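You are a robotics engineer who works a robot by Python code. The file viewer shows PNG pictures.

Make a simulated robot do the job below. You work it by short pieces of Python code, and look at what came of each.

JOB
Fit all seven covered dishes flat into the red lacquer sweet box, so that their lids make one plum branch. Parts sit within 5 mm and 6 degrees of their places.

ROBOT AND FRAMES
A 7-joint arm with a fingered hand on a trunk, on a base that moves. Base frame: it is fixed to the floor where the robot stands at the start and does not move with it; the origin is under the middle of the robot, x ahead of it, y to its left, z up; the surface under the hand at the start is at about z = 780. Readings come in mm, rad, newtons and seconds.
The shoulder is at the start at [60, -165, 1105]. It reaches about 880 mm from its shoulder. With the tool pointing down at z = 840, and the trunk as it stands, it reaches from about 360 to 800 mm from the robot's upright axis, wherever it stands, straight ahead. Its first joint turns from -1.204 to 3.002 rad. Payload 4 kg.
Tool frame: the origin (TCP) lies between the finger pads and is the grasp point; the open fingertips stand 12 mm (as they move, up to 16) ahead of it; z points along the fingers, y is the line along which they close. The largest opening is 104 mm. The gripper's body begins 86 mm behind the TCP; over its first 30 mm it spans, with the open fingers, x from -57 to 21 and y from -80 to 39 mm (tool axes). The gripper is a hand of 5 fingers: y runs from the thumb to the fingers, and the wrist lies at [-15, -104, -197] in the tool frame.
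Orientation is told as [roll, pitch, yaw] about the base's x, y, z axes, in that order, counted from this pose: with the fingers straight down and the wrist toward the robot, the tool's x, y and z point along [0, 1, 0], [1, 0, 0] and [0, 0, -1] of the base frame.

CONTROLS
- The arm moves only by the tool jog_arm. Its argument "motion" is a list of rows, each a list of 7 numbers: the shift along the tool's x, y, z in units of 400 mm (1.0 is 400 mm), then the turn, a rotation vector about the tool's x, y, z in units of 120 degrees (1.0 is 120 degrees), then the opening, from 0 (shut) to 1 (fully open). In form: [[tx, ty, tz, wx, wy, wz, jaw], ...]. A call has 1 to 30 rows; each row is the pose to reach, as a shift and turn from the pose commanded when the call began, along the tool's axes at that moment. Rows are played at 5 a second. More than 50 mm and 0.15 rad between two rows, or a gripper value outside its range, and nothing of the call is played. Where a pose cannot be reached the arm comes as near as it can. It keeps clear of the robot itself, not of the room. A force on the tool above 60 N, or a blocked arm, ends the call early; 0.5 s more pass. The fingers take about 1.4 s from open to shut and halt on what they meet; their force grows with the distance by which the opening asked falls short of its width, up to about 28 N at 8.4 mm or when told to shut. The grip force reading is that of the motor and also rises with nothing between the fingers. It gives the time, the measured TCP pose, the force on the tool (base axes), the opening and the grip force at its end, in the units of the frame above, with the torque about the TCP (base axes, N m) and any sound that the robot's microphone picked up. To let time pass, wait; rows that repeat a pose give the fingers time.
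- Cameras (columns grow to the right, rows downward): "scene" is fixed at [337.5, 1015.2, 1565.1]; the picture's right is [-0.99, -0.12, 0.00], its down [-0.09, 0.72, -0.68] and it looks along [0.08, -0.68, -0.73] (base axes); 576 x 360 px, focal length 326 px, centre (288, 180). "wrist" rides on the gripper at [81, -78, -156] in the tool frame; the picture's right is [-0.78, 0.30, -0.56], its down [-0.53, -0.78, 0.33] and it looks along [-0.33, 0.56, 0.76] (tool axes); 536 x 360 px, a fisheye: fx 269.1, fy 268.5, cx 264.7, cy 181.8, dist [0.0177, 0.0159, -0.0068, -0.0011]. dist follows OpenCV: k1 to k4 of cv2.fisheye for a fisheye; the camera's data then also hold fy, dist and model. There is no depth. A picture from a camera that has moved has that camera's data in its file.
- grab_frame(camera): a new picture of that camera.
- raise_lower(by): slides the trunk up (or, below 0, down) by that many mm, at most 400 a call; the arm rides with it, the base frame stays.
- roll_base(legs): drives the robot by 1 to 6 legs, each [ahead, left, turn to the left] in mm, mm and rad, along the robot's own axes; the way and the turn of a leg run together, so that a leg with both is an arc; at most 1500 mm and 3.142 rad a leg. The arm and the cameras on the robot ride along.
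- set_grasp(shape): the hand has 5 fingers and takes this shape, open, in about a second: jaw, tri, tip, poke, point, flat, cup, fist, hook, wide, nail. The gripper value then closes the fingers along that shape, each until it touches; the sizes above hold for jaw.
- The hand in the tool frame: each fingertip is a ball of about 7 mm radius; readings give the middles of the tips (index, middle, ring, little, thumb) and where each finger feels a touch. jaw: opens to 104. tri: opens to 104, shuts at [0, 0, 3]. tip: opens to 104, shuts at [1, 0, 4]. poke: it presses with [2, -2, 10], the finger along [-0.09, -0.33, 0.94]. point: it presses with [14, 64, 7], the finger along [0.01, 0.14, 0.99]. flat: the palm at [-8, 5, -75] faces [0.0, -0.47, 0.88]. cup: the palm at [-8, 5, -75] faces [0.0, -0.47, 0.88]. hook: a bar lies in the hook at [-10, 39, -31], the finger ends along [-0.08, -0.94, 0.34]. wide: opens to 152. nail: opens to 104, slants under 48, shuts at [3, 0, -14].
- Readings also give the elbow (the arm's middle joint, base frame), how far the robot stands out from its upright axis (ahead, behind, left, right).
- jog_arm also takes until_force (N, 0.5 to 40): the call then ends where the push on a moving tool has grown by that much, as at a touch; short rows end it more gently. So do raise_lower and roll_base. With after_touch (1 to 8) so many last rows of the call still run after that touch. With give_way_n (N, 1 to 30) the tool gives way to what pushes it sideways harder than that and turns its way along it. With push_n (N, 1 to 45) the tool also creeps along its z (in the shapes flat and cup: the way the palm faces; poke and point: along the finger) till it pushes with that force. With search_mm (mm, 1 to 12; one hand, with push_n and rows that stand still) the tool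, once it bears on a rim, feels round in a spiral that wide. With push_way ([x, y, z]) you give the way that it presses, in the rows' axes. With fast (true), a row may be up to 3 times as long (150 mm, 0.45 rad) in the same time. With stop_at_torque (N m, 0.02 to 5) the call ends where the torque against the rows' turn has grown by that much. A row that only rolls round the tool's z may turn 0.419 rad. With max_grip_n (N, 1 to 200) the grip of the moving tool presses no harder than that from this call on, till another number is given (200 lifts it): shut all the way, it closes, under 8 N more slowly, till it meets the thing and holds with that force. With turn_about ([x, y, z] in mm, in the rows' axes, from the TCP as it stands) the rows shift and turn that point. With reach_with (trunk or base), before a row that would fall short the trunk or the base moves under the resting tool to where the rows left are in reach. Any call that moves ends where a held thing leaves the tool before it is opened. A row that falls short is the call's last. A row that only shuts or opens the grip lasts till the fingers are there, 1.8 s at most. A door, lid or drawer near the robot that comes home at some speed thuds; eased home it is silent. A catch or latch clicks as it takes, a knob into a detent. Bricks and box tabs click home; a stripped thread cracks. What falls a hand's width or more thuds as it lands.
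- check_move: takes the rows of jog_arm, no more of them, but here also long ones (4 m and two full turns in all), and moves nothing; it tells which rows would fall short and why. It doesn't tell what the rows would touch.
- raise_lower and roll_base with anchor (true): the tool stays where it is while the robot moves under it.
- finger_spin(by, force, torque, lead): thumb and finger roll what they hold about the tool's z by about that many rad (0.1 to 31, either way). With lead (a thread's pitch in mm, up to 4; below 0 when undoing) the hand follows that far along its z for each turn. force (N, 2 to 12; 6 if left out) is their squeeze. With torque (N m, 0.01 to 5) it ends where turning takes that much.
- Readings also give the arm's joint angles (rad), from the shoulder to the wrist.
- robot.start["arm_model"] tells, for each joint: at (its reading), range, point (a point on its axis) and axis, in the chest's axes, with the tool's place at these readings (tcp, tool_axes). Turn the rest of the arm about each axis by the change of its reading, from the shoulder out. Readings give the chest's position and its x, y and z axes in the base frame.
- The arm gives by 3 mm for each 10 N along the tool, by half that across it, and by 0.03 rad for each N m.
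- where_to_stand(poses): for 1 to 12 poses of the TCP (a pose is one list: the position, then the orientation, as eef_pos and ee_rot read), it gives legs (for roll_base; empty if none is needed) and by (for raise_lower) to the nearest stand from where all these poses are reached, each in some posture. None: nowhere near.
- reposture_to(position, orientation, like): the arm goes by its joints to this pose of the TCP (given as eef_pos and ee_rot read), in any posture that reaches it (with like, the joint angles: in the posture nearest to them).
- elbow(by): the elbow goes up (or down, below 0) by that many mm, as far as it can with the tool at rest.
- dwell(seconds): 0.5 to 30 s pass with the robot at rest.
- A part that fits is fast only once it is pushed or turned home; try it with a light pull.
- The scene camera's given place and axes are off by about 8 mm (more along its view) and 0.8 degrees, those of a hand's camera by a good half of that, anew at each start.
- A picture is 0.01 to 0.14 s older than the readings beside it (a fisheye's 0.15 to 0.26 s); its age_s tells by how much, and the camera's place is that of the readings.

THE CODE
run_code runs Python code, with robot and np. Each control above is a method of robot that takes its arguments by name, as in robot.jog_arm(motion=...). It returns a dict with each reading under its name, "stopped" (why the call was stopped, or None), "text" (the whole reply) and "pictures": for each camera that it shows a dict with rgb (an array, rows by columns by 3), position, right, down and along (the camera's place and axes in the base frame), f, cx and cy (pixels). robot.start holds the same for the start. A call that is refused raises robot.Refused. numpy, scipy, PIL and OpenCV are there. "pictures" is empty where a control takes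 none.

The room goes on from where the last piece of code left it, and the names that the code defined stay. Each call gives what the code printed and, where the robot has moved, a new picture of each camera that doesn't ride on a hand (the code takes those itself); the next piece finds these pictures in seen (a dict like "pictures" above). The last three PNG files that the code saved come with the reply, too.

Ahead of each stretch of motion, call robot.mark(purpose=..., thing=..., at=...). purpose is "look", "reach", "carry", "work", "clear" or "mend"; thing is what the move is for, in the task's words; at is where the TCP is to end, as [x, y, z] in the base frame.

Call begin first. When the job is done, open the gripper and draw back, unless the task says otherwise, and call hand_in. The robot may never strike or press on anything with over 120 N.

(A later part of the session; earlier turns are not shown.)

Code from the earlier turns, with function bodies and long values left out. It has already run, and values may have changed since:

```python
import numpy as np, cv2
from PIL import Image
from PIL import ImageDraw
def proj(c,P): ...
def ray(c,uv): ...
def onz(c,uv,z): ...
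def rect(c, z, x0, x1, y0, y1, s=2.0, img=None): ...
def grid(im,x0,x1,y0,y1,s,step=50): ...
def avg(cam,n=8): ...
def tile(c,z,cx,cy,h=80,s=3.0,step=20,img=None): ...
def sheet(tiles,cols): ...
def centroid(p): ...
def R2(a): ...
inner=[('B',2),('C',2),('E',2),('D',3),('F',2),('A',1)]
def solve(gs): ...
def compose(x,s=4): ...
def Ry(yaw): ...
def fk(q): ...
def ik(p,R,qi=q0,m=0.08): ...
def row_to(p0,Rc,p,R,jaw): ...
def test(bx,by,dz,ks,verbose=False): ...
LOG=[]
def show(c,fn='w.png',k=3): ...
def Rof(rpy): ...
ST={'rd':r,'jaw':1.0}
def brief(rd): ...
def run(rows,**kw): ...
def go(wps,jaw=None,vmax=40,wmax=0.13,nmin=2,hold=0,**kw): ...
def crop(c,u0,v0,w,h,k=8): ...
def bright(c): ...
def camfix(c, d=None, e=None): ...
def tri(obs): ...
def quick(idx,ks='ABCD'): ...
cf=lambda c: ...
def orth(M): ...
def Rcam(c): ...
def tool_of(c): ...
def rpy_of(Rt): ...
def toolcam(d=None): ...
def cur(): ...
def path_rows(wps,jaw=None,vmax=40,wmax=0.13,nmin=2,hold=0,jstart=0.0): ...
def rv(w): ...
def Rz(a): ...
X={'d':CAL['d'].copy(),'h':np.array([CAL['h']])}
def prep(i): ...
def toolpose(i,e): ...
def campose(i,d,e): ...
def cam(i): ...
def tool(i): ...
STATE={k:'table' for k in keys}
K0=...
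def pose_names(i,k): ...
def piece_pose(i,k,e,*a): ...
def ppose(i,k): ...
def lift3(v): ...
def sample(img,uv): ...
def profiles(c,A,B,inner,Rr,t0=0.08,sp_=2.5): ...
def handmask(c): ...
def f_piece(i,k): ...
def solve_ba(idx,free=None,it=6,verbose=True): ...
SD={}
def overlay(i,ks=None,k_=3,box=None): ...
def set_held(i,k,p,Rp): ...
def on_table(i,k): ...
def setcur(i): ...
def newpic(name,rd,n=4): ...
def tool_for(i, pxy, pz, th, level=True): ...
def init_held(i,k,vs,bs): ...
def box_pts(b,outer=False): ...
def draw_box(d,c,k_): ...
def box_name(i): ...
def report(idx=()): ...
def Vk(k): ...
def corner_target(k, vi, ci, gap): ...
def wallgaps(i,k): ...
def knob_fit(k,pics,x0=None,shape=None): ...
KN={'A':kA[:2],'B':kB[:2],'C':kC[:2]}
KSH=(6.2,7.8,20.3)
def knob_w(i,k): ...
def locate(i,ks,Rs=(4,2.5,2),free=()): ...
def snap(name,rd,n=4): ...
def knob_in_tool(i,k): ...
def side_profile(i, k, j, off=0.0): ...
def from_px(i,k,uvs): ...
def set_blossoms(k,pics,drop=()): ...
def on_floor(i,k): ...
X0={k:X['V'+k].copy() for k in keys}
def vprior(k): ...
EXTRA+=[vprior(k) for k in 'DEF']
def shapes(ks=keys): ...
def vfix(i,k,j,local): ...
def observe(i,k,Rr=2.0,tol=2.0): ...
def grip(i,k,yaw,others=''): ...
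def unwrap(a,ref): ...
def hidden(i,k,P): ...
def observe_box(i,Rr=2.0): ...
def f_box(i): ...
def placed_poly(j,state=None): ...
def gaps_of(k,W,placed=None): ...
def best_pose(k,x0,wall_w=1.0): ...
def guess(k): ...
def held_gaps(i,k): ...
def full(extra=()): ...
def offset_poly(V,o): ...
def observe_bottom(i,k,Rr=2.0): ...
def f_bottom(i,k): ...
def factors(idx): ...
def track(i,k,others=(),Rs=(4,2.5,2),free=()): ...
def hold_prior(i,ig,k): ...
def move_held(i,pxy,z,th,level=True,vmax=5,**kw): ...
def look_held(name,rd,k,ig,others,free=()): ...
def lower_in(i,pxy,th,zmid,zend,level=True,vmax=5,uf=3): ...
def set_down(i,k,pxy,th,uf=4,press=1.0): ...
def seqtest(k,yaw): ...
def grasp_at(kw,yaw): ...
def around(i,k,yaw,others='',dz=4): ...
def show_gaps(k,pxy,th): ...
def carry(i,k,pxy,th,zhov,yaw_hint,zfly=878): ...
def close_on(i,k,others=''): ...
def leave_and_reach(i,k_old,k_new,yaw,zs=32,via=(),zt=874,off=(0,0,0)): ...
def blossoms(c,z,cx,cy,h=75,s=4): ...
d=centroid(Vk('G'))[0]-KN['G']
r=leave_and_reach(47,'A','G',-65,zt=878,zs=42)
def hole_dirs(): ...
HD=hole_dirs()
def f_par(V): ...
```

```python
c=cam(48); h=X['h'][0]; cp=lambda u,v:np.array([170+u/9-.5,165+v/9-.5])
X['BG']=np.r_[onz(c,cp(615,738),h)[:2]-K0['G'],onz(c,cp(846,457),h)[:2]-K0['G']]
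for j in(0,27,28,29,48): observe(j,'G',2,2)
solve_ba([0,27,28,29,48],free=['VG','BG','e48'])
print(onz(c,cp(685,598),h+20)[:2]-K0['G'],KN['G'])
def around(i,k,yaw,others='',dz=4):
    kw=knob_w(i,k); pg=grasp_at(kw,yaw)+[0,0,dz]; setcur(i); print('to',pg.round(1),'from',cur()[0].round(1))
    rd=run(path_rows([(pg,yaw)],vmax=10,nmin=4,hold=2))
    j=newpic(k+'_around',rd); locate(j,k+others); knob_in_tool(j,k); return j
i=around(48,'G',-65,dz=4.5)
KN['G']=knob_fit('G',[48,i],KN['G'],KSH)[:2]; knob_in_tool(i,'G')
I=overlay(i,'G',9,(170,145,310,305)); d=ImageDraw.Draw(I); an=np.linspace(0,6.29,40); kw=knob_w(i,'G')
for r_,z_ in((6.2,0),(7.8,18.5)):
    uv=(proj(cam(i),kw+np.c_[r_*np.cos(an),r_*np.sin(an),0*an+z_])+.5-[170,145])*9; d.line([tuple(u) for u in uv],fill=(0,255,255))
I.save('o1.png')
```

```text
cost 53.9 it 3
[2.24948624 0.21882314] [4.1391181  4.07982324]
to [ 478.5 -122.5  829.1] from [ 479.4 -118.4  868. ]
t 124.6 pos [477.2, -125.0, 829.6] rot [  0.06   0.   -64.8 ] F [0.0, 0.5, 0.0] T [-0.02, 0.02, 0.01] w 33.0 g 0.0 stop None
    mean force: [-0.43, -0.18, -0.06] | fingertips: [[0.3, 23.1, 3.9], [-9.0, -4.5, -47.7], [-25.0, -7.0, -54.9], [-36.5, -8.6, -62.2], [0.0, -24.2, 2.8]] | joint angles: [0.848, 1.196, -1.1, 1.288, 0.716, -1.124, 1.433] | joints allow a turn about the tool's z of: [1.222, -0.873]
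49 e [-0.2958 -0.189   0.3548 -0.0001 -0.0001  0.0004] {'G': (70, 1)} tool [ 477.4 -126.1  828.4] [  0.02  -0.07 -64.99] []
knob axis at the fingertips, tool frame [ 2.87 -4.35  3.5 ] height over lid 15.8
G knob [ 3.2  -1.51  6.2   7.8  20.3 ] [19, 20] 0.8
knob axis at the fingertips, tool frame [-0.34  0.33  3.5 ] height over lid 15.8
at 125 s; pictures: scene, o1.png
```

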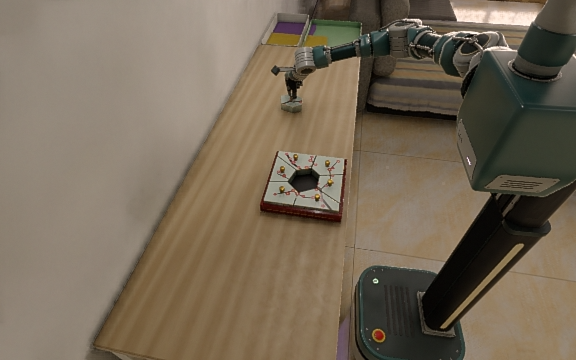

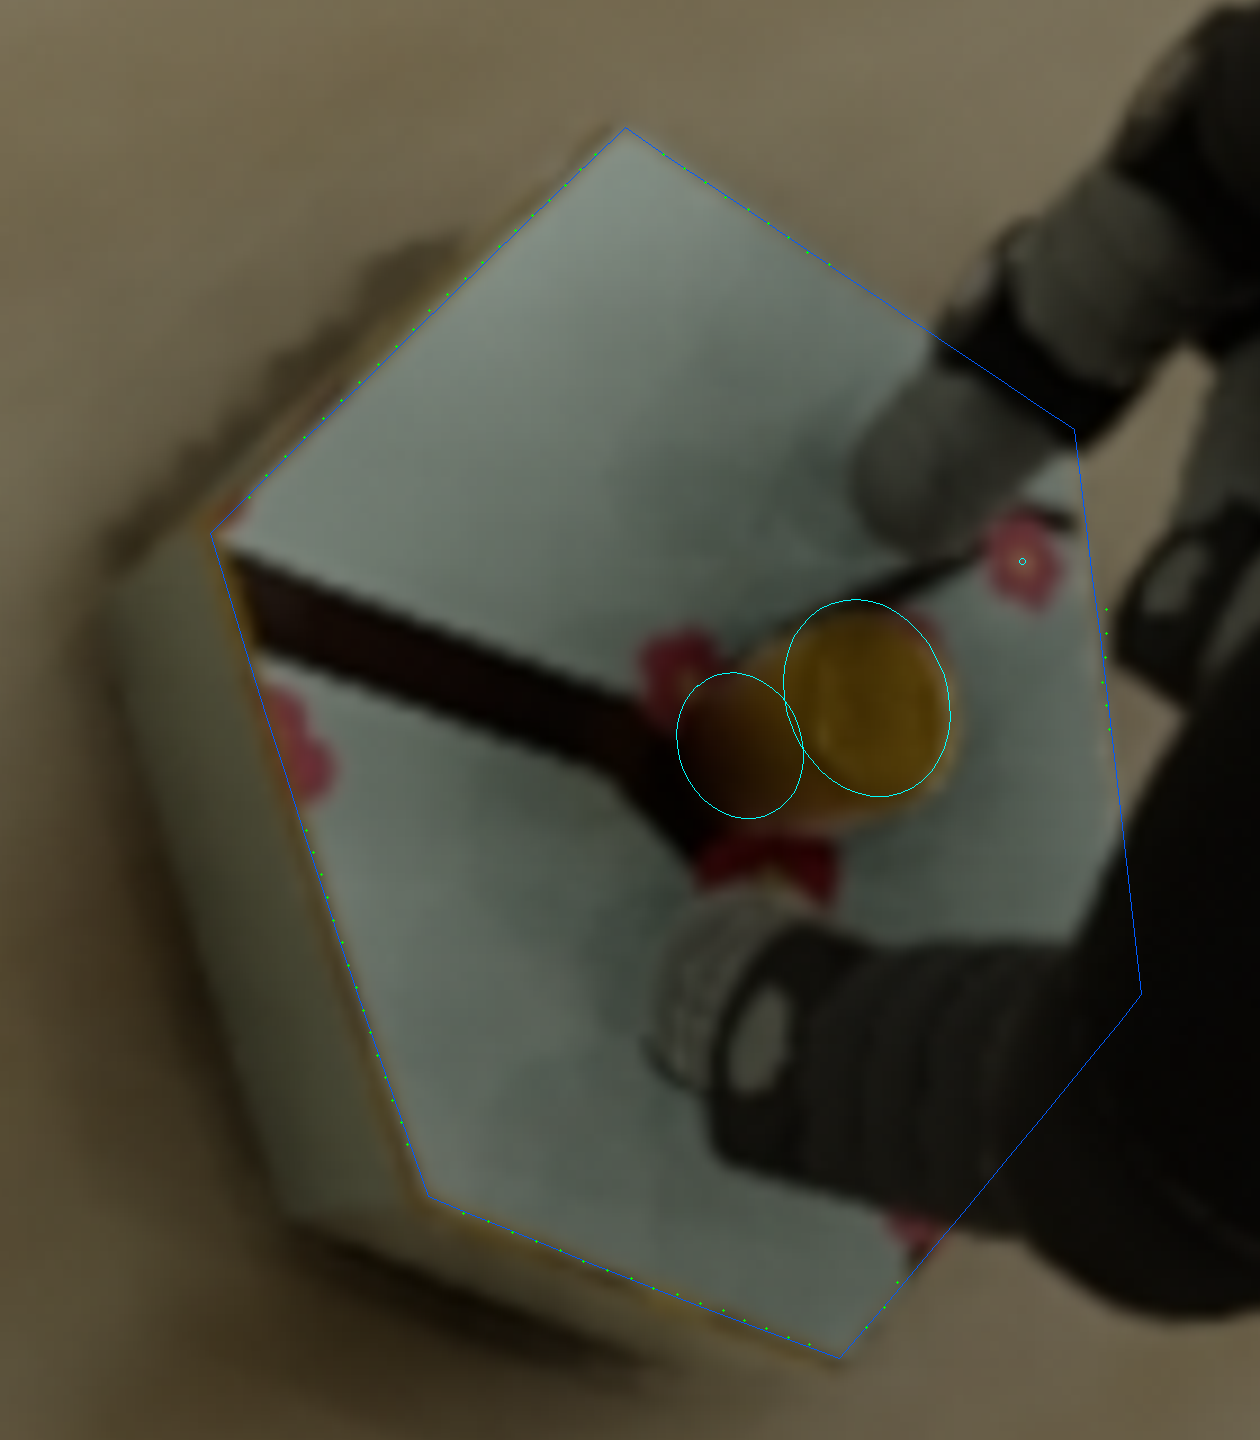

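```python
for j in(48,49): LOG[j]['rgb']=LOG[j]['rgb']*1.7
KN['G']=knob_fit('G',[48,49],(2.2,-0.6),KSH)[:2]; knob_in_tool(49,'G')
ims=[]
for j in(48,49):
    c=cam(j); I=Image.fromarray(np.clip(c['rgb'][195:265,215:295]*1.2,0,255).astype(np.uint8)).resize((800,700),Image.BICUBIC); d=ImageDraw.Draw(I); kw=knob_w(j,'G')
    for r_,z_ in((6.2,0),(7.8,18.3),(6.6,20.3)):
        uv=(proj(c,kw+np.c_[r_*np.cos(an),r_*np.sin(an),0*an+z_])+.5-[215,195])*10; d.line([tuple(u) for u in uv],fill=(0,255,255))
    ims.append(I)
sheet(ims,2).save('o1.png')
```

```text
G knob [ 2.94 -0.88  6.2   7.8  20.3 ] [18, 24] 0.82
knob axis at the fingertips, tool frame [-0.31 -0.36  3.5 ] height over lid 15.8
at 125 s; pictures: o1.png
```

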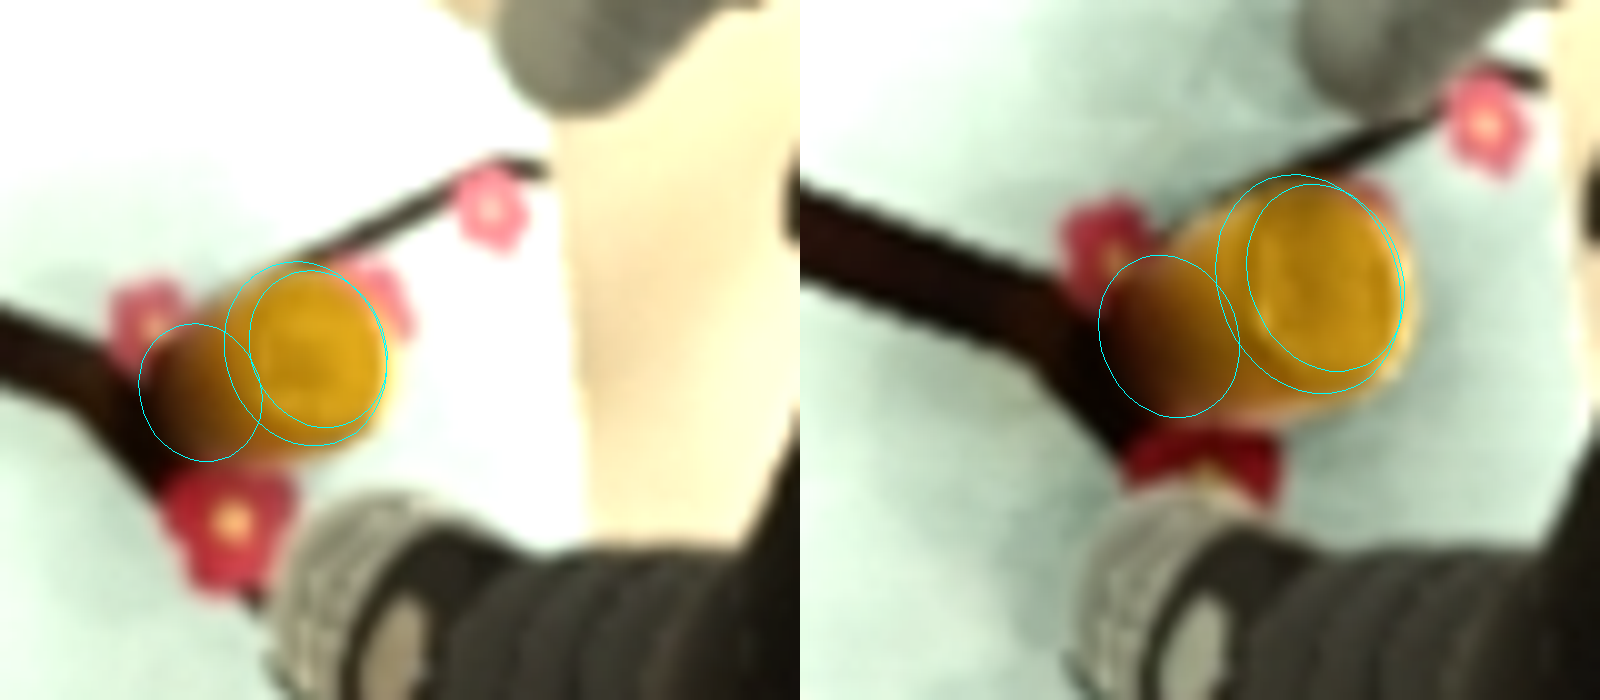

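```python
c=cam(49); kw=knob_w(49,'G'); uv=proj(c,kw+[0,0,18.3])+[1.0,1.6]; KN['G']=onz(c,uv,kw[2]+18.3)[:2]-K0['G']; print(KN['G']); knob_in_tool(49,'G')
for j in(48,49): LOG[j]['rgb']=LOG[j]['rgb']/1.7
i=close_on(49,'G'); IG=i
d=centroid(Vk('G'))[0]-KN['G']; print(d)
overlay(i,'G',7,(170,145,320,305)).save('o1.png')
```

```text
[ 1.61752903 -0.77029941]
knob axis at the fingertips, tool frame [-1.46 -1.02  3.5 ] height over lid 15.8
shift [-1.91  0.35  2.99]
t 126.8 pos [476.3, -125.8, 827.6] rot [  0.06   0.   -64.8 ] F [-1.0, 0.1, 1.2] T [0.01, 0.01, -0.03] w 9.5 g 7.2 stop None
    mean force: [-0.33, 0.2, 0.41] | fingertips: [[1.4, 12.1, 3.6], [-8.3, -2.8, -51.6], [-24.4, -6.8, -58.7], [-35.4, -6.0, -66.2], [0.0, -13.9, 2.9]] | touch: [[0.9, 7.4, 4.3], -, -, -, [0.0, -9.1, 1.7]] | joint angles: [0.843, 1.194, -1.1, 1.283, 0.716, -1.117, 1.433] | joints allow a turn about the tool's z of: [1.222, -0.873]
frames differ 16.09866
50 e [ 0.     0.    -0.211 -0.    -0.     0.   ] g [-1.442 -3.398 16.246 -0.002  0.002  1.136] [0.144 0.159 0.31  0.004 0.005 0.006] {'G': (69, 0)}
knob axis at the fingertips, tool frame [-0.27 -1.99  3.5 ] height over lid 12.8
[ 2.67459183 -2.24901367]
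at 127 s; pictures: scene, o1.png
```

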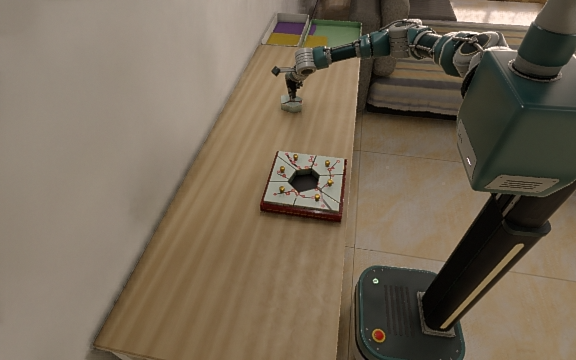

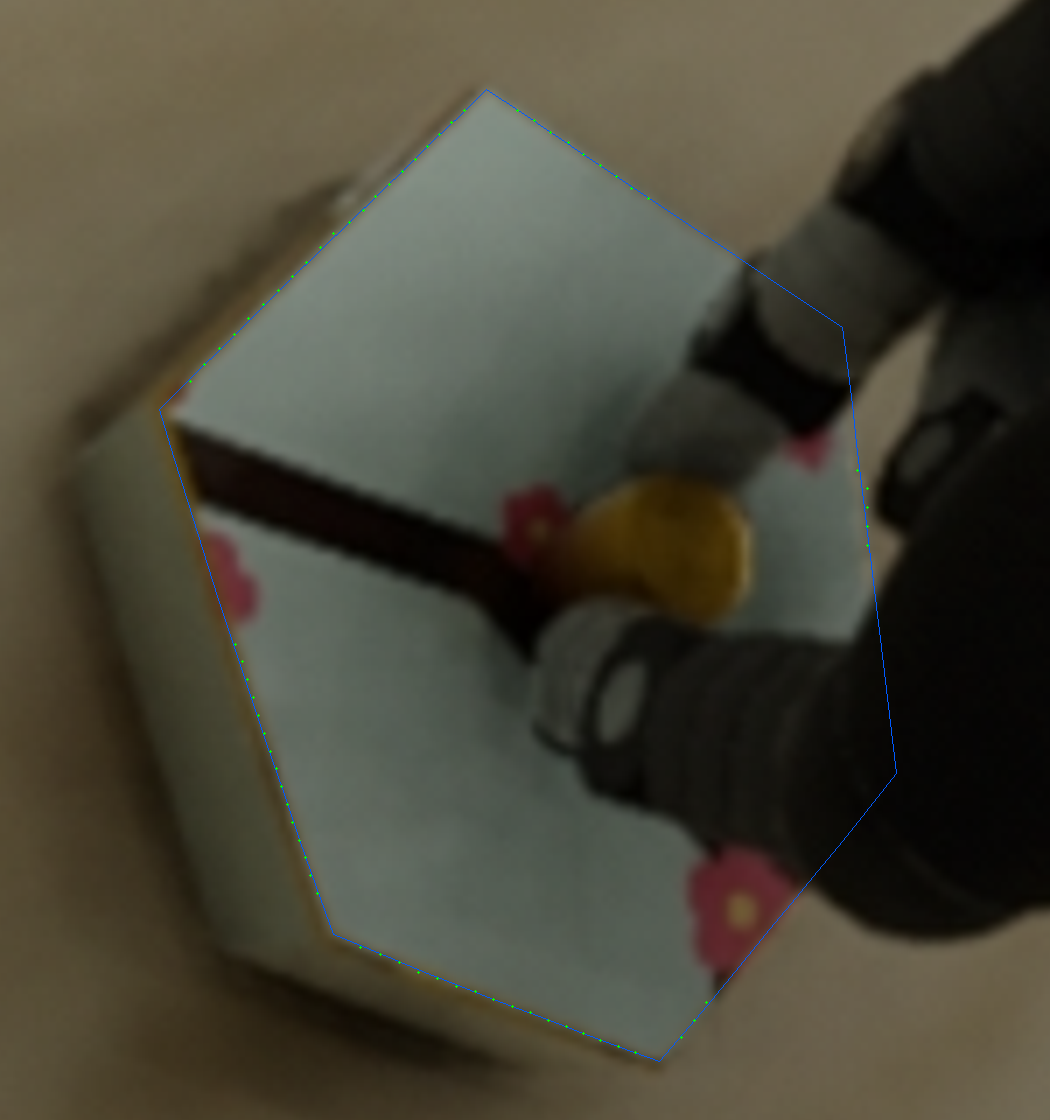

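```python
c=cam(50); p,Rp=ppose(50,'G'); cp=lambda u,v:np.array([170+u/7-.5,145+v/7-.5])
X['BG']=np.r_[X['BG'],(Rp.T@(onz(c,cp(540,530),p[2])-p))[:2],(Rp.T@(onz(c,cp(742,910),p[2])-p))[:2]]
observe(50,'G',2,2); observe(49,'G',2,2); print(LOG[50]['obs']['G']['bi'],LOG[49]['obs']['G']['bi'])
solve_ba([0,27,28,29,48,49,50],free=['VG','BG','e48','e49','e50','g50'])
pxy,th=best_pose('G',guess('G'))
r=carry(IG,'G',pxy,th,859,41,zfly=880)
if r:
    i=look_held('G_hover',r,'G',IG,'ABCDEF',free=[STATE['A']]); overlay(i).save('o1.png')
```

```text
[3] [1 2]
cost 75.3 it 5
G best [383.4 312.6] 105.83 {'B': [1.5, 1.2], 'C': [2.7, 2.6], 'E': [1.3, 1.2], 'D': [1.7, 1.7], 'F': [2.2, 1.8], 'A': [1.2, 2.7]}
to [385.1 316.  875.2] 40.8
20 rows
t 131.1 pos [385.5, 316.5, 877.9] rot [ 0.29  0.4  40.45] F [0.6, 0.0, -2.5] T [0.03, -0.03, -0.02] w 9.3 g 7.6 stop None
    fingertips: [[1.4, 10.0, 3.9], [-7.3, -1.8, -58.6], [-24.9, -3.4, -66.4], [-37.1, -5.3, -71.3], [0.0, -13.9, 2.9]] | touch: [[-0.3, 7.1, 3.8], -, -, -, [0.0, -7.3, 2.5]] | joint angles: [0.89, 1.126, -1.234, 2.166, 0.953, -0.885, 0.387] | joints allow a turn about the tool's z of: [1.396, -3.491]
51 e [-0.1173 -1.5605 -0.5836 -0.0013 -0.0015 -0.0003] g [-1.863 -3.553 16.561 -0.011  0.033  1.15 ] [0.093 0.09  0.198 0.005 0.004 0.004] {'G': (46, 2), 'box': (75, 0), 'A': (120, 2), 'B': (100, 5), 'C': (39, 0), 'D': (39, 4), 'F': (63, 3), 'Gb': (36, 0)}
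knob axis at the fingertips, tool frame [-0.56 -1.75  3.57] height over lid 13.1
G z 860.0 rpy [  1.82   1.24 106.36]
  play top {'B': [2.9, 2.1], 'C': [2.4, 1.7], 'E': [0.0, -0.6], 'D': [0.9, 0.5], 'F': [3.1, 2.3], 'A': [2.7, 3.2]}
  play bottom {'B': [3.3, 2.6], 'C': [3.4, 2.8], 'E': [0.3, -0.3], 'D': [0.3, -0.1], 'F': [2.0, 1.3], 'A': [2.1, 2.6]}
at 131 s; pictures: scene, o1.png
```

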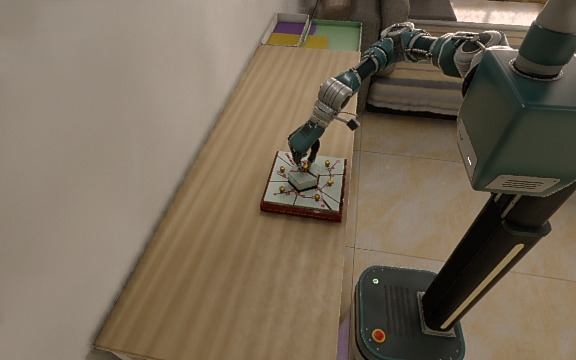

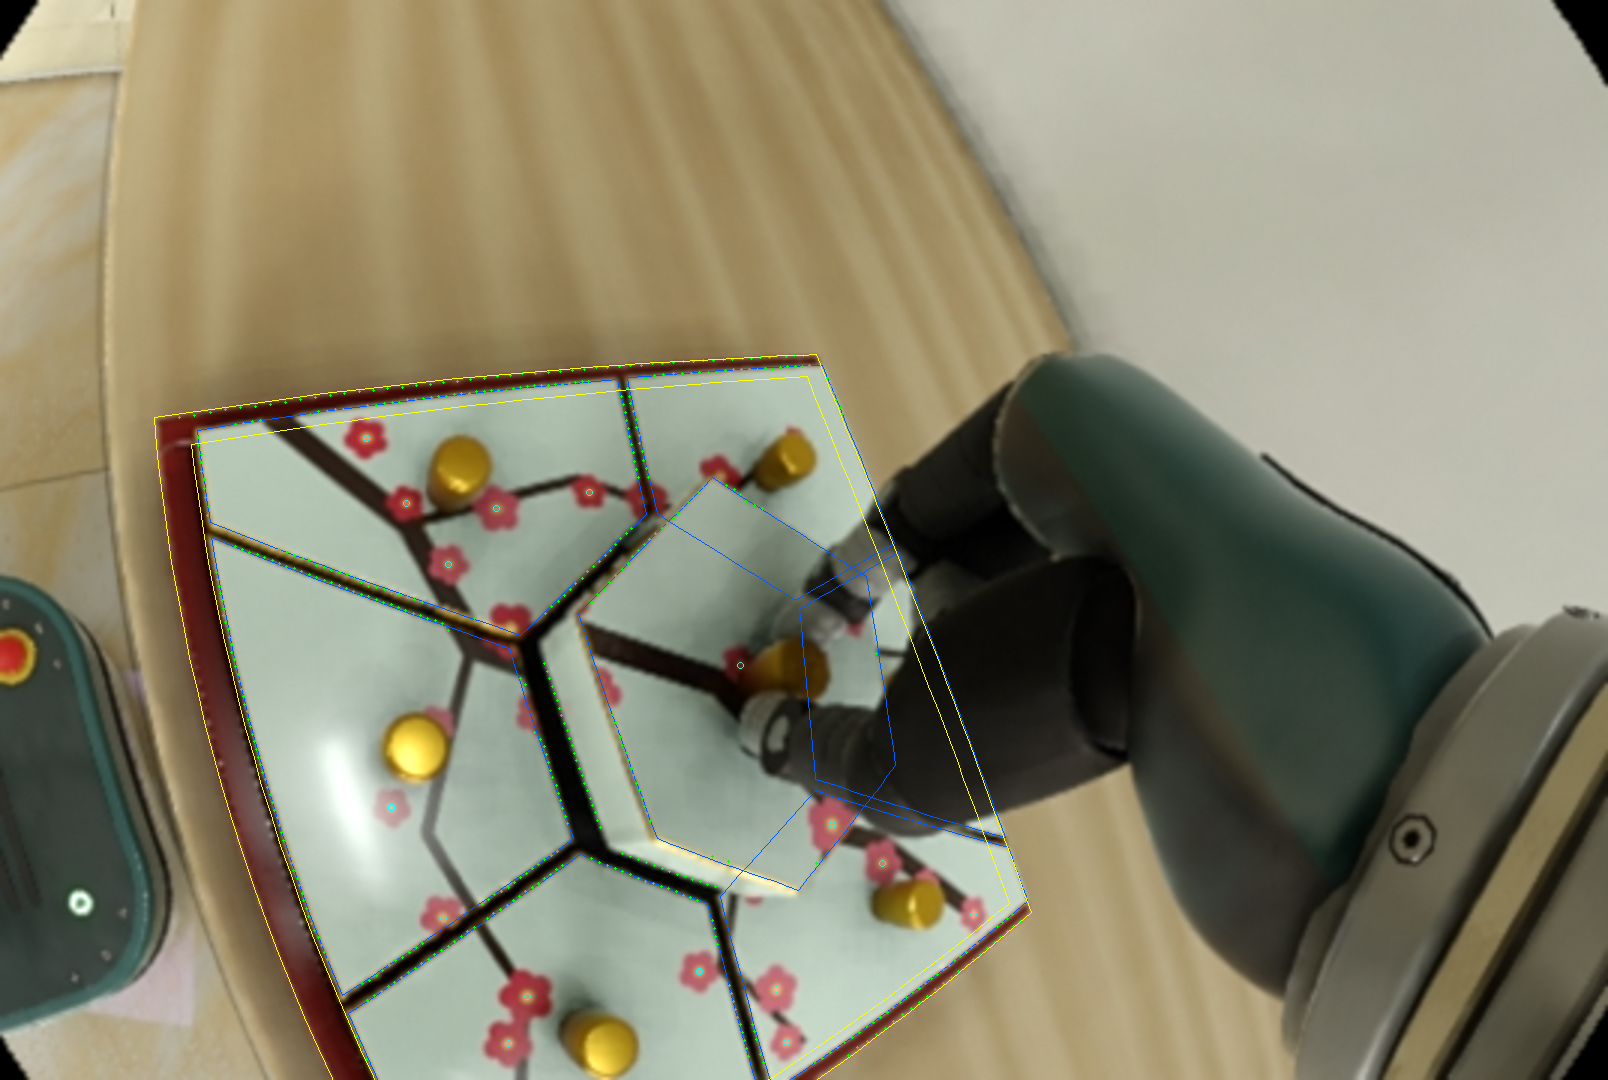

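```python
full([51]); hb=X['hb'][0]; held_gaps(51,'G'); pxy,th=best_pose('G',guess('G'))
r=move_held(51,pxy,hb+29,th,hold=2)
i=look_held('G_low',r,'G',IG,'ABCDF'); overlay(i,box=(150,120,340,340),k_=5).save('o1.png')
```

```text
cost 2430.9 it 3
d [-3.6706  8.0898  4.9633  0.0059  0.0118 -0.0059] [0.4043 0.3065 0.593  0.0005 0.0004 0.0006] h [809.1] [0.7]
box [380.053 311.566  -0.06  110.161 110.477 810.577   9.714] [0.194 0.188 0.001 0.108 0.101 0.783 0.154]
51 [-0.0571 -1.5751 -0.5904 -0.0009 -0.0007 -0.0005] {'G': (46, 2), 'box': (75, 0), 'A': (120, 2), 'B': (100, 5), 'C': (39, 0), 'D': (39, 4), 'F': (63, 3), 'Gb': (36, 0)} [-1.933 -3.463 16.537 -0.008  0.034  1.149]
hb [821.5] rho [0.93]
G z 860.0 rpy [  1.97   1.07 106.29]
  play top {'B': [2.7, 2.1], 'C': [2.3, 1.8], 'E': [-0.0, -0.6], 'D': [0.8, 0.5], 'F': [3.1, 2.3], 'A': [2.6, 3.0]}
  play bottom {'B': [3.1, 2.5], 'C': [3.3, 2.8], 'E': [0.4, -0.2], 'D': [0.3, -0.0], 'F': [2.0, 1.3], 'A': [1.9, 2.3]}
G best [383.7 312.7] 105.89 {'B': [1.4, 1.2], 'C': [2.6, 2.4], 'E': [1.2, 1.0], 'D': [1.7, 1.7], 'F': [2.4, 1.9], 'A': [1.0, 1.8]}
step [-1.8  0.2 -9.4] [ 0.17 -2.23 -0.38]
t 132.2 pos [382.9, 318.4, 867.1] rot [ 0.63 -2.01 40.22] F [-0.4, -0.6, -2.0] T [0.01, 0.04, 0.01] w 9.3 g 7.6 stop None
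    mean force: [0.08, -0.07, -1.56] | fingertips: [[1.4, 10.0, 3.9], [-7.3, -1.8, -58.6], [-24.9, -3.4, -66.4], [-37.1, -5.3, -71.3], [0.0, -13.9, 2.9]] | touch: [[0.4, 6.8, 3.8], -, -, -, [0.2, -7.7, 3.0]] | joint angles: [0.841, 1.14, -1.236, 2.169, 0.89, -0.813, 0.414] | joints allow a turn about the tool's z of: [2.269, -3.491]
52 e [-1.2808 -0.7023 -0.883   0.0007 -0.0005 -0.0012] g [-1.79  -3.579 16.327 -0.006  0.032  1.151] [0.108 0.112 0.21  0.006 0.004 0.005] {'G': (48, 2), 'box': (76, 0), 'A': (118, 2), 'B': (89, 5), 'C': (38, 1), 'D': (37, 4), 'F': (60, 2), 'Gb': (15, 0)}
knob axis at the fingertips, tool frame [-0.55 -1.8   3.42] height over lid 13.0
G z 849.1 rpy [ -0.09  -0.3  106.1 ]
  play top {'B': [-1.1, -1.6], 'C': [1.7, 1.3], 'E': [3.2, 2.8], 'D': [4.4, 4.2], 'F': [3.5, 2.9], 'A': [-0.0, 0.6]}
  play bottom {'B': [-1.3, -1.7], 'C': [1.6, 1.2], 'E': [3.2, 2.8], 'D': [4.6, 4.4], 'F': [3.6, 3.0], 'A': [-0.0, 0.6]}
at 132 s; pictures: scene, o1.png
```

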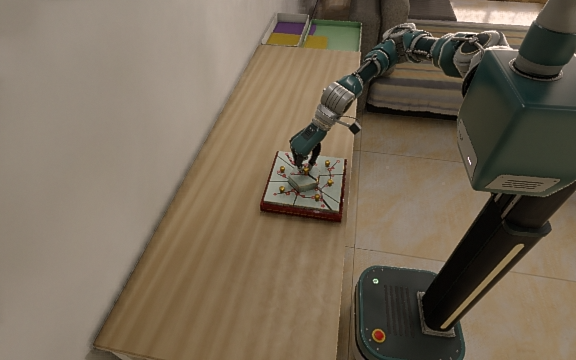

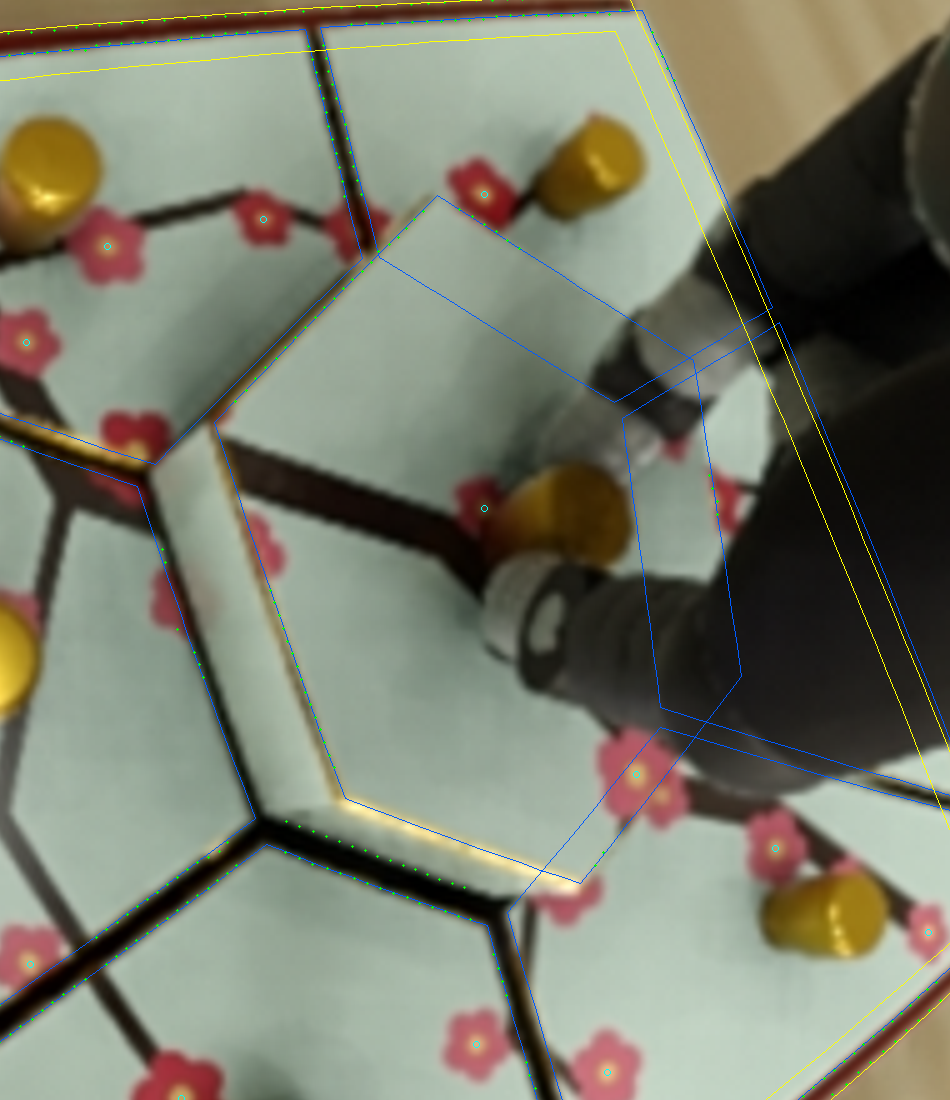

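```python
r=move_held(52,pxy,hb+27.8,th,level=False,hold=2)
i=look_held('G_low2',r,'G',IG,'ABCDF'); overlay(i,box=(150,120,340,340),k_=5).save('o1.png')
```

```text
step [ 1.3 -2.   0.1] [-0.56  2.03 -0.19]
t 133.3 pos [385.0, 316.2, 866.8] rot [-0.23 -0.06 39.76] F [0.2, 0.0, -0.8] T [-0.01, 0.03, 0.01] w 9.3 g 7.3 stop None
    mean force: [0.43, 0.05, -1.74] | fingertips: [[1.4, 10.0, 3.9], [-7.3, -1.8, -58.6], [-24.9, -3.4, -66.4], [-37.1, -5.3, -71.3], [0.0, -13.9, 2.9]] | touch: [[0.3, 7.3, 4.0], -, -, -, [-0.3, -8.9, 3.4]] | joint angles: [0.86, 1.126, -1.237, 2.162, 0.899, -0.864, 0.412] | joints allow a turn about the tool's z of: [2.269, -3.491]
53 e [-0.357   0.4477 -0.4316  0.0009 -0.002   0.0007] g [-1.801 -3.327 16.587 -0.012  0.041  1.144] [0.11  0.095 0.214 0.005 0.005 0.004] {'G': (51, 1), 'box': (77, 0), 'A': (126, 2), 'B': (108, 5), 'C': (42, 1), 'D': (38, 4), 'F': (64, 3), 'Gb': (38, 0)}
knob axis at the fingertips, tool frame [-0.49 -1.42  3.58] height over lid 13.1
G z 849.4 rpy [  1.59   1.72 105.19]
  play top {'B': [3.0, 3.5], 'C': [1.9, 2.4], 'E': [-1.2, -0.7], 'D': [-0.2, 0.4], 'F': [2.4, 2.4], 'A': [2.4, 3.9]}
  play bottom {'B': [3.7, 4.2], 'C': [2.9, 3.4], 'E': [-1.1, -0.6], 'D': [-1.0, -0.4], 'F': [1.4, 1.3], 'A': [2.0, 3.4]}
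at 133 s; pictures: scene, o1.png
```

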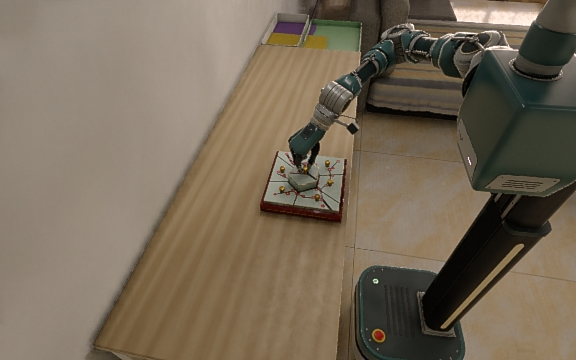

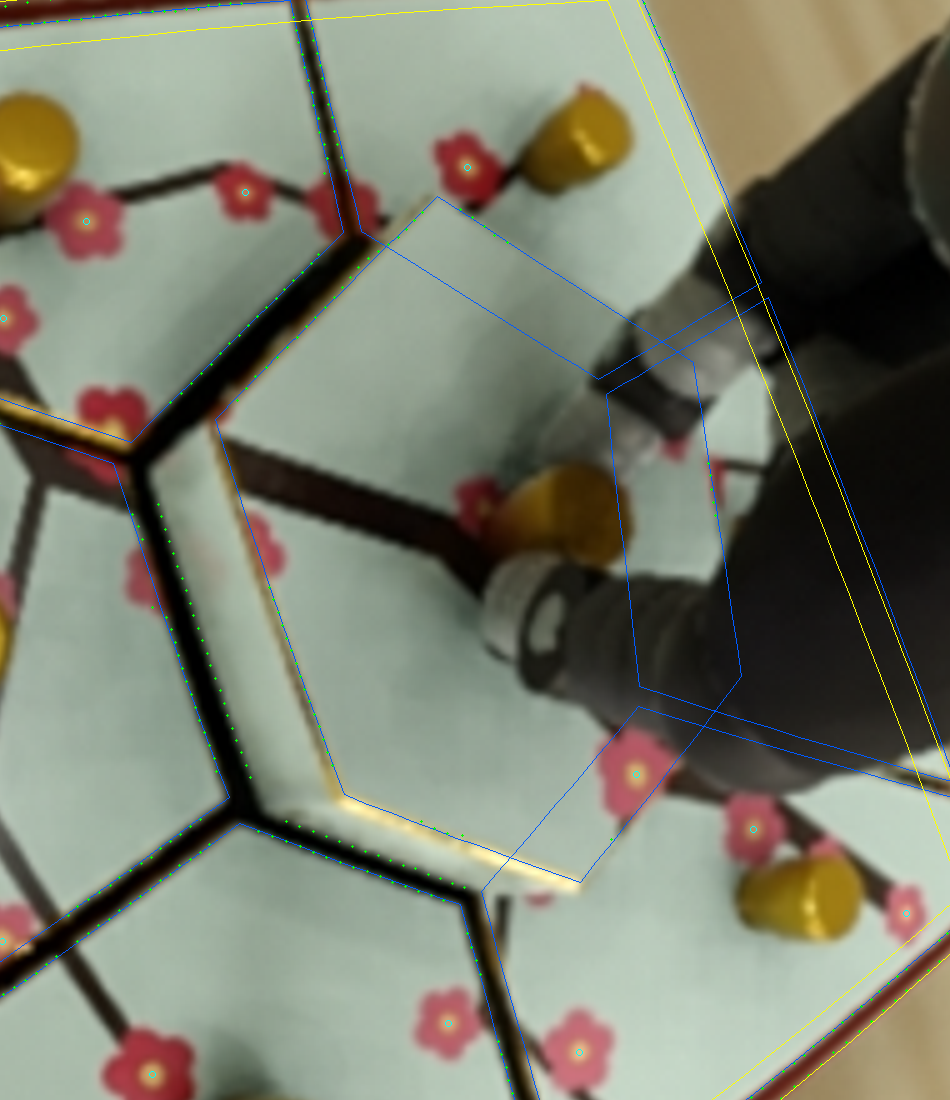

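```python
p,Rp=ppose(53,'G'); mid=p-Rp[:,2]*20; dp=np.r_[pxy-mid[:2],0]; setcur(53); p0,_=cur(); rp0=ST['pose'][1]; y=np.degrees(rp0[2]); print(dp)
r=go([(p0+dp+[0,0,-0.3],y,rp0[:2]),(p0+dp+[0,0,-2],y,rp0[:2]),(p0+dp+[0,0,hb+5-p[2]],y,rp0[:2])],vmax=3,until_force=2.5,hold=1)
i=look_held('G_in2',r,'G',IG,'ABCDF'); overlay(i,box=(150,100,360,340),k_=5).save('o1.png')
```

```text
[-1.21161335  1.98894806  0.        ]
t 135.7 pos [384.4, 315.8, 844.0] rot [-0.23 -0.06 39.76] F [-0.6, -0.2, -1.2] T [-0.01, 0.01, -0.01] w 8.2 g 7.9 stop None
    fingertips: [[1.3, 12.6, 5.2], [-7.3, -1.8, -58.6], [-24.9, -3.4, -66.4], [-37.1, -5.3, -71.3], [0.6, -12.5, 3.3]] | touch: [[1.7, 8.0, 4.7], -, -, -, [-0.1, -7.8, 3.0]] | joint angles: [0.815, 1.107, -1.251, 2.129, 0.846, -0.826, 0.417] | joints allow a turn about the tool's z of: [2.269, -3.491]
54 e [ 0.0664 -0.3832 -0.967   0.0005 -0.0003  0.0003] g [-1.08  -3.453 15.92  -0.004  0.054  1.169] [0.151 0.162 0.268 0.008 0.006 0.007] {'G': (53, 1), 'box': (71, 0), 'A': (125, 2), 'B': (117, 5), 'C': (50, 2), 'D': (40, 5), 'F': (51, 2)}
knob axis at the fingertips, tool frame [ 0.16 -1.45  3.59] height over lid 12.4
G z 827.3 rpy [  2.45   1.55 106.72]
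  play top {'B': [1.9, 0.8], 'C': [3.0, 2.1], 'E': [1.5, 0.5], 'D': [1.9, 1.2], 'F': [2.9, 1.8], 'A': [1.6, 1.6]}
  play bottom {'B': [2.4, 1.4], 'C': [4.4, 3.4], 'E': [2.0, 1.0], 'D': [1.1, 0.5], 'F': [1.5, 0.5], 'A': [0.8, 0.8]}
at 136 s; pictures: scene, o1.png
```

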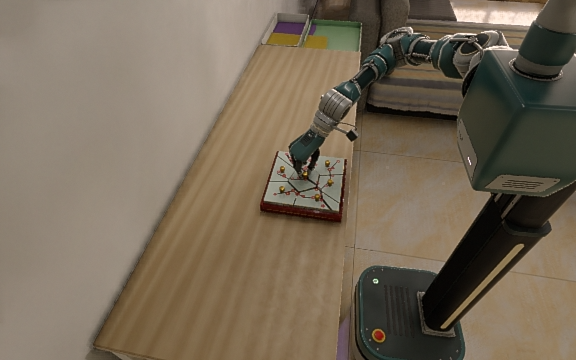

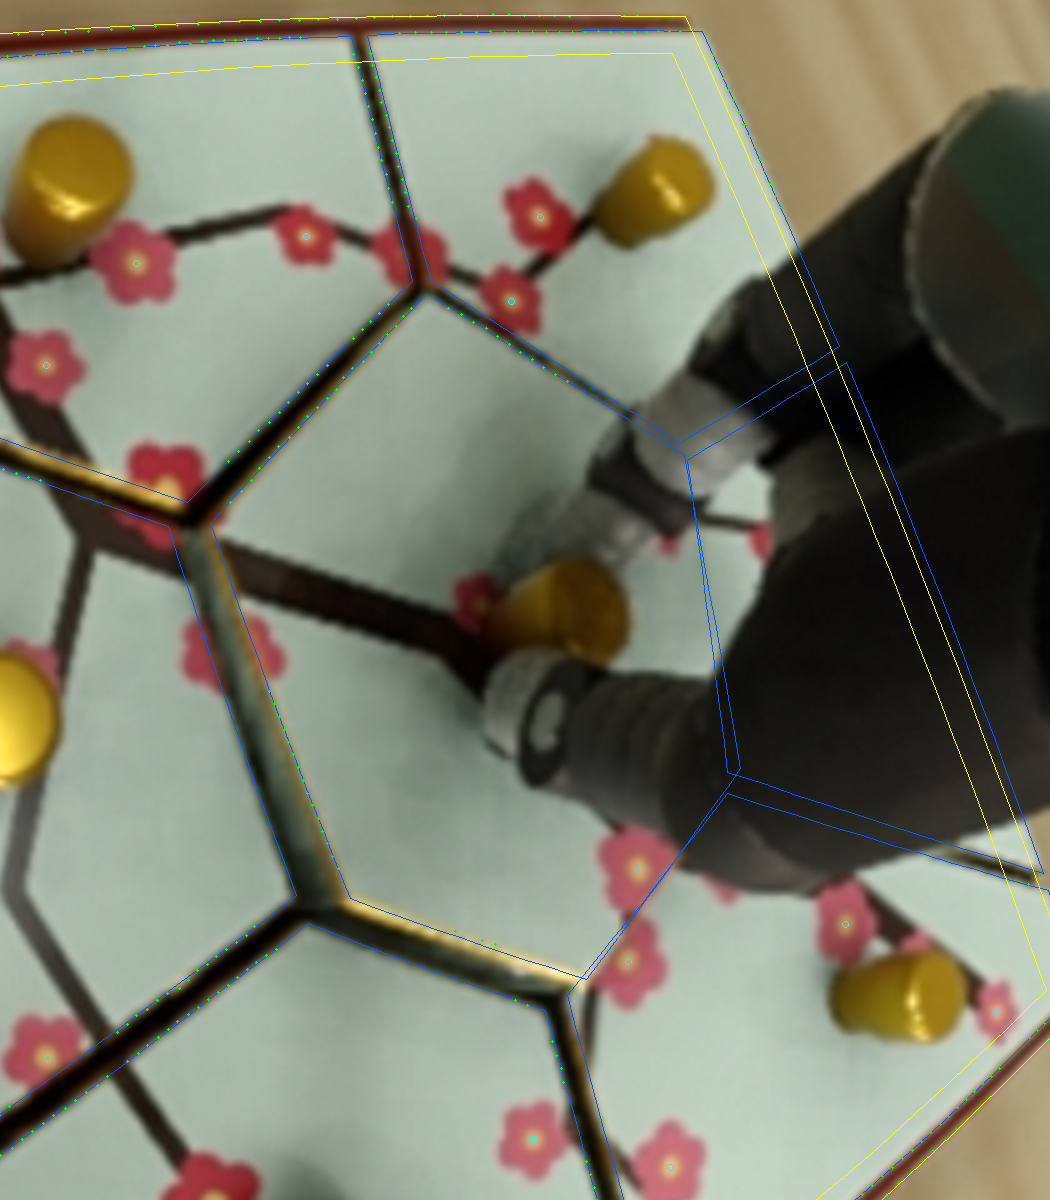

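```python
r=set_down(54,'G',pxy,th,uf=3.5,press=0.3)
i=look_held('G_down',r,'G',IG,'ABCDF'); overlay(i,box=(150,100,360,340),k_=5).save('o1.png')
```

```text
step [-0.7  -0.57  0.  ] -0.83 -5.6
t 137.4 pos [384.5, 315.9, 839.0] rot [-0.17 -0.29 39.25] F [0.3, 0.3, -0.3] T [0.04, 0.02, -0.02] w 8.2 g 6.9 stop stopped in row 5: the force on the tool changed by as much as was asked; the commanded pose now lies on the row's line, as far along as the tool got
    fingertips: [[1.3, 12.6, 5.2], [-7.3, -1.8, -58.6], [-24.9, -3.4, -66.4], [-37.1, -5.3, -71.3], [0.6, -12.5, 3.3]] | touch: [[0.7, 8.7, 5.3], -, -, -, [0.0, -7.4, 3.1]] | joint angles: [0.803, 1.103, -1.253, 2.121, 0.827, -0.819, 0.429] | joints allow a turn about the tool's z of: [2.269, -3.491] | stopped in row 5: the force on the tool changed by as much as was asked; the commanded pose now lies on the row's line, as far along as the tool got
55 e [ 0.2269 -0.6667  0.2117  0.0011 -0.     -0.0015] g [-0.912 -3.493 15.516  0.019  0.001  1.184] [0.138 0.154 0.259 0.006 0.006 0.006] {'G': (59, 1), 'box': (72, 0), 'A': (129, 2), 'B': (105, 5), 'C': (51, 2), 'D': (41, 5), 'F': (53, 2)}
knob axis at the fingertips, tool frame [ 0.07 -2.15  3.47] height over lid 12.0
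G z 822.1 rpy [  0.25  -0.94 107.03]
  play top {'B': [1.7, 0.4], 'C': [3.3, 2.1], 'E': [2.1, 0.8], 'D': [2.2, 1.2], 'F': [2.8, 1.5], 'A': [1.3, 1.1]}
  play bottom {'B': [1.3, -0.1], 'C': [3.2, 2.0], 'E': [2.4, 1.2], 'D': [2.6, 1.7], 'F': [2.9, 1.6], 'A': [1.1, 0.8]}
at 137 s; pictures: scene, o1.png
```

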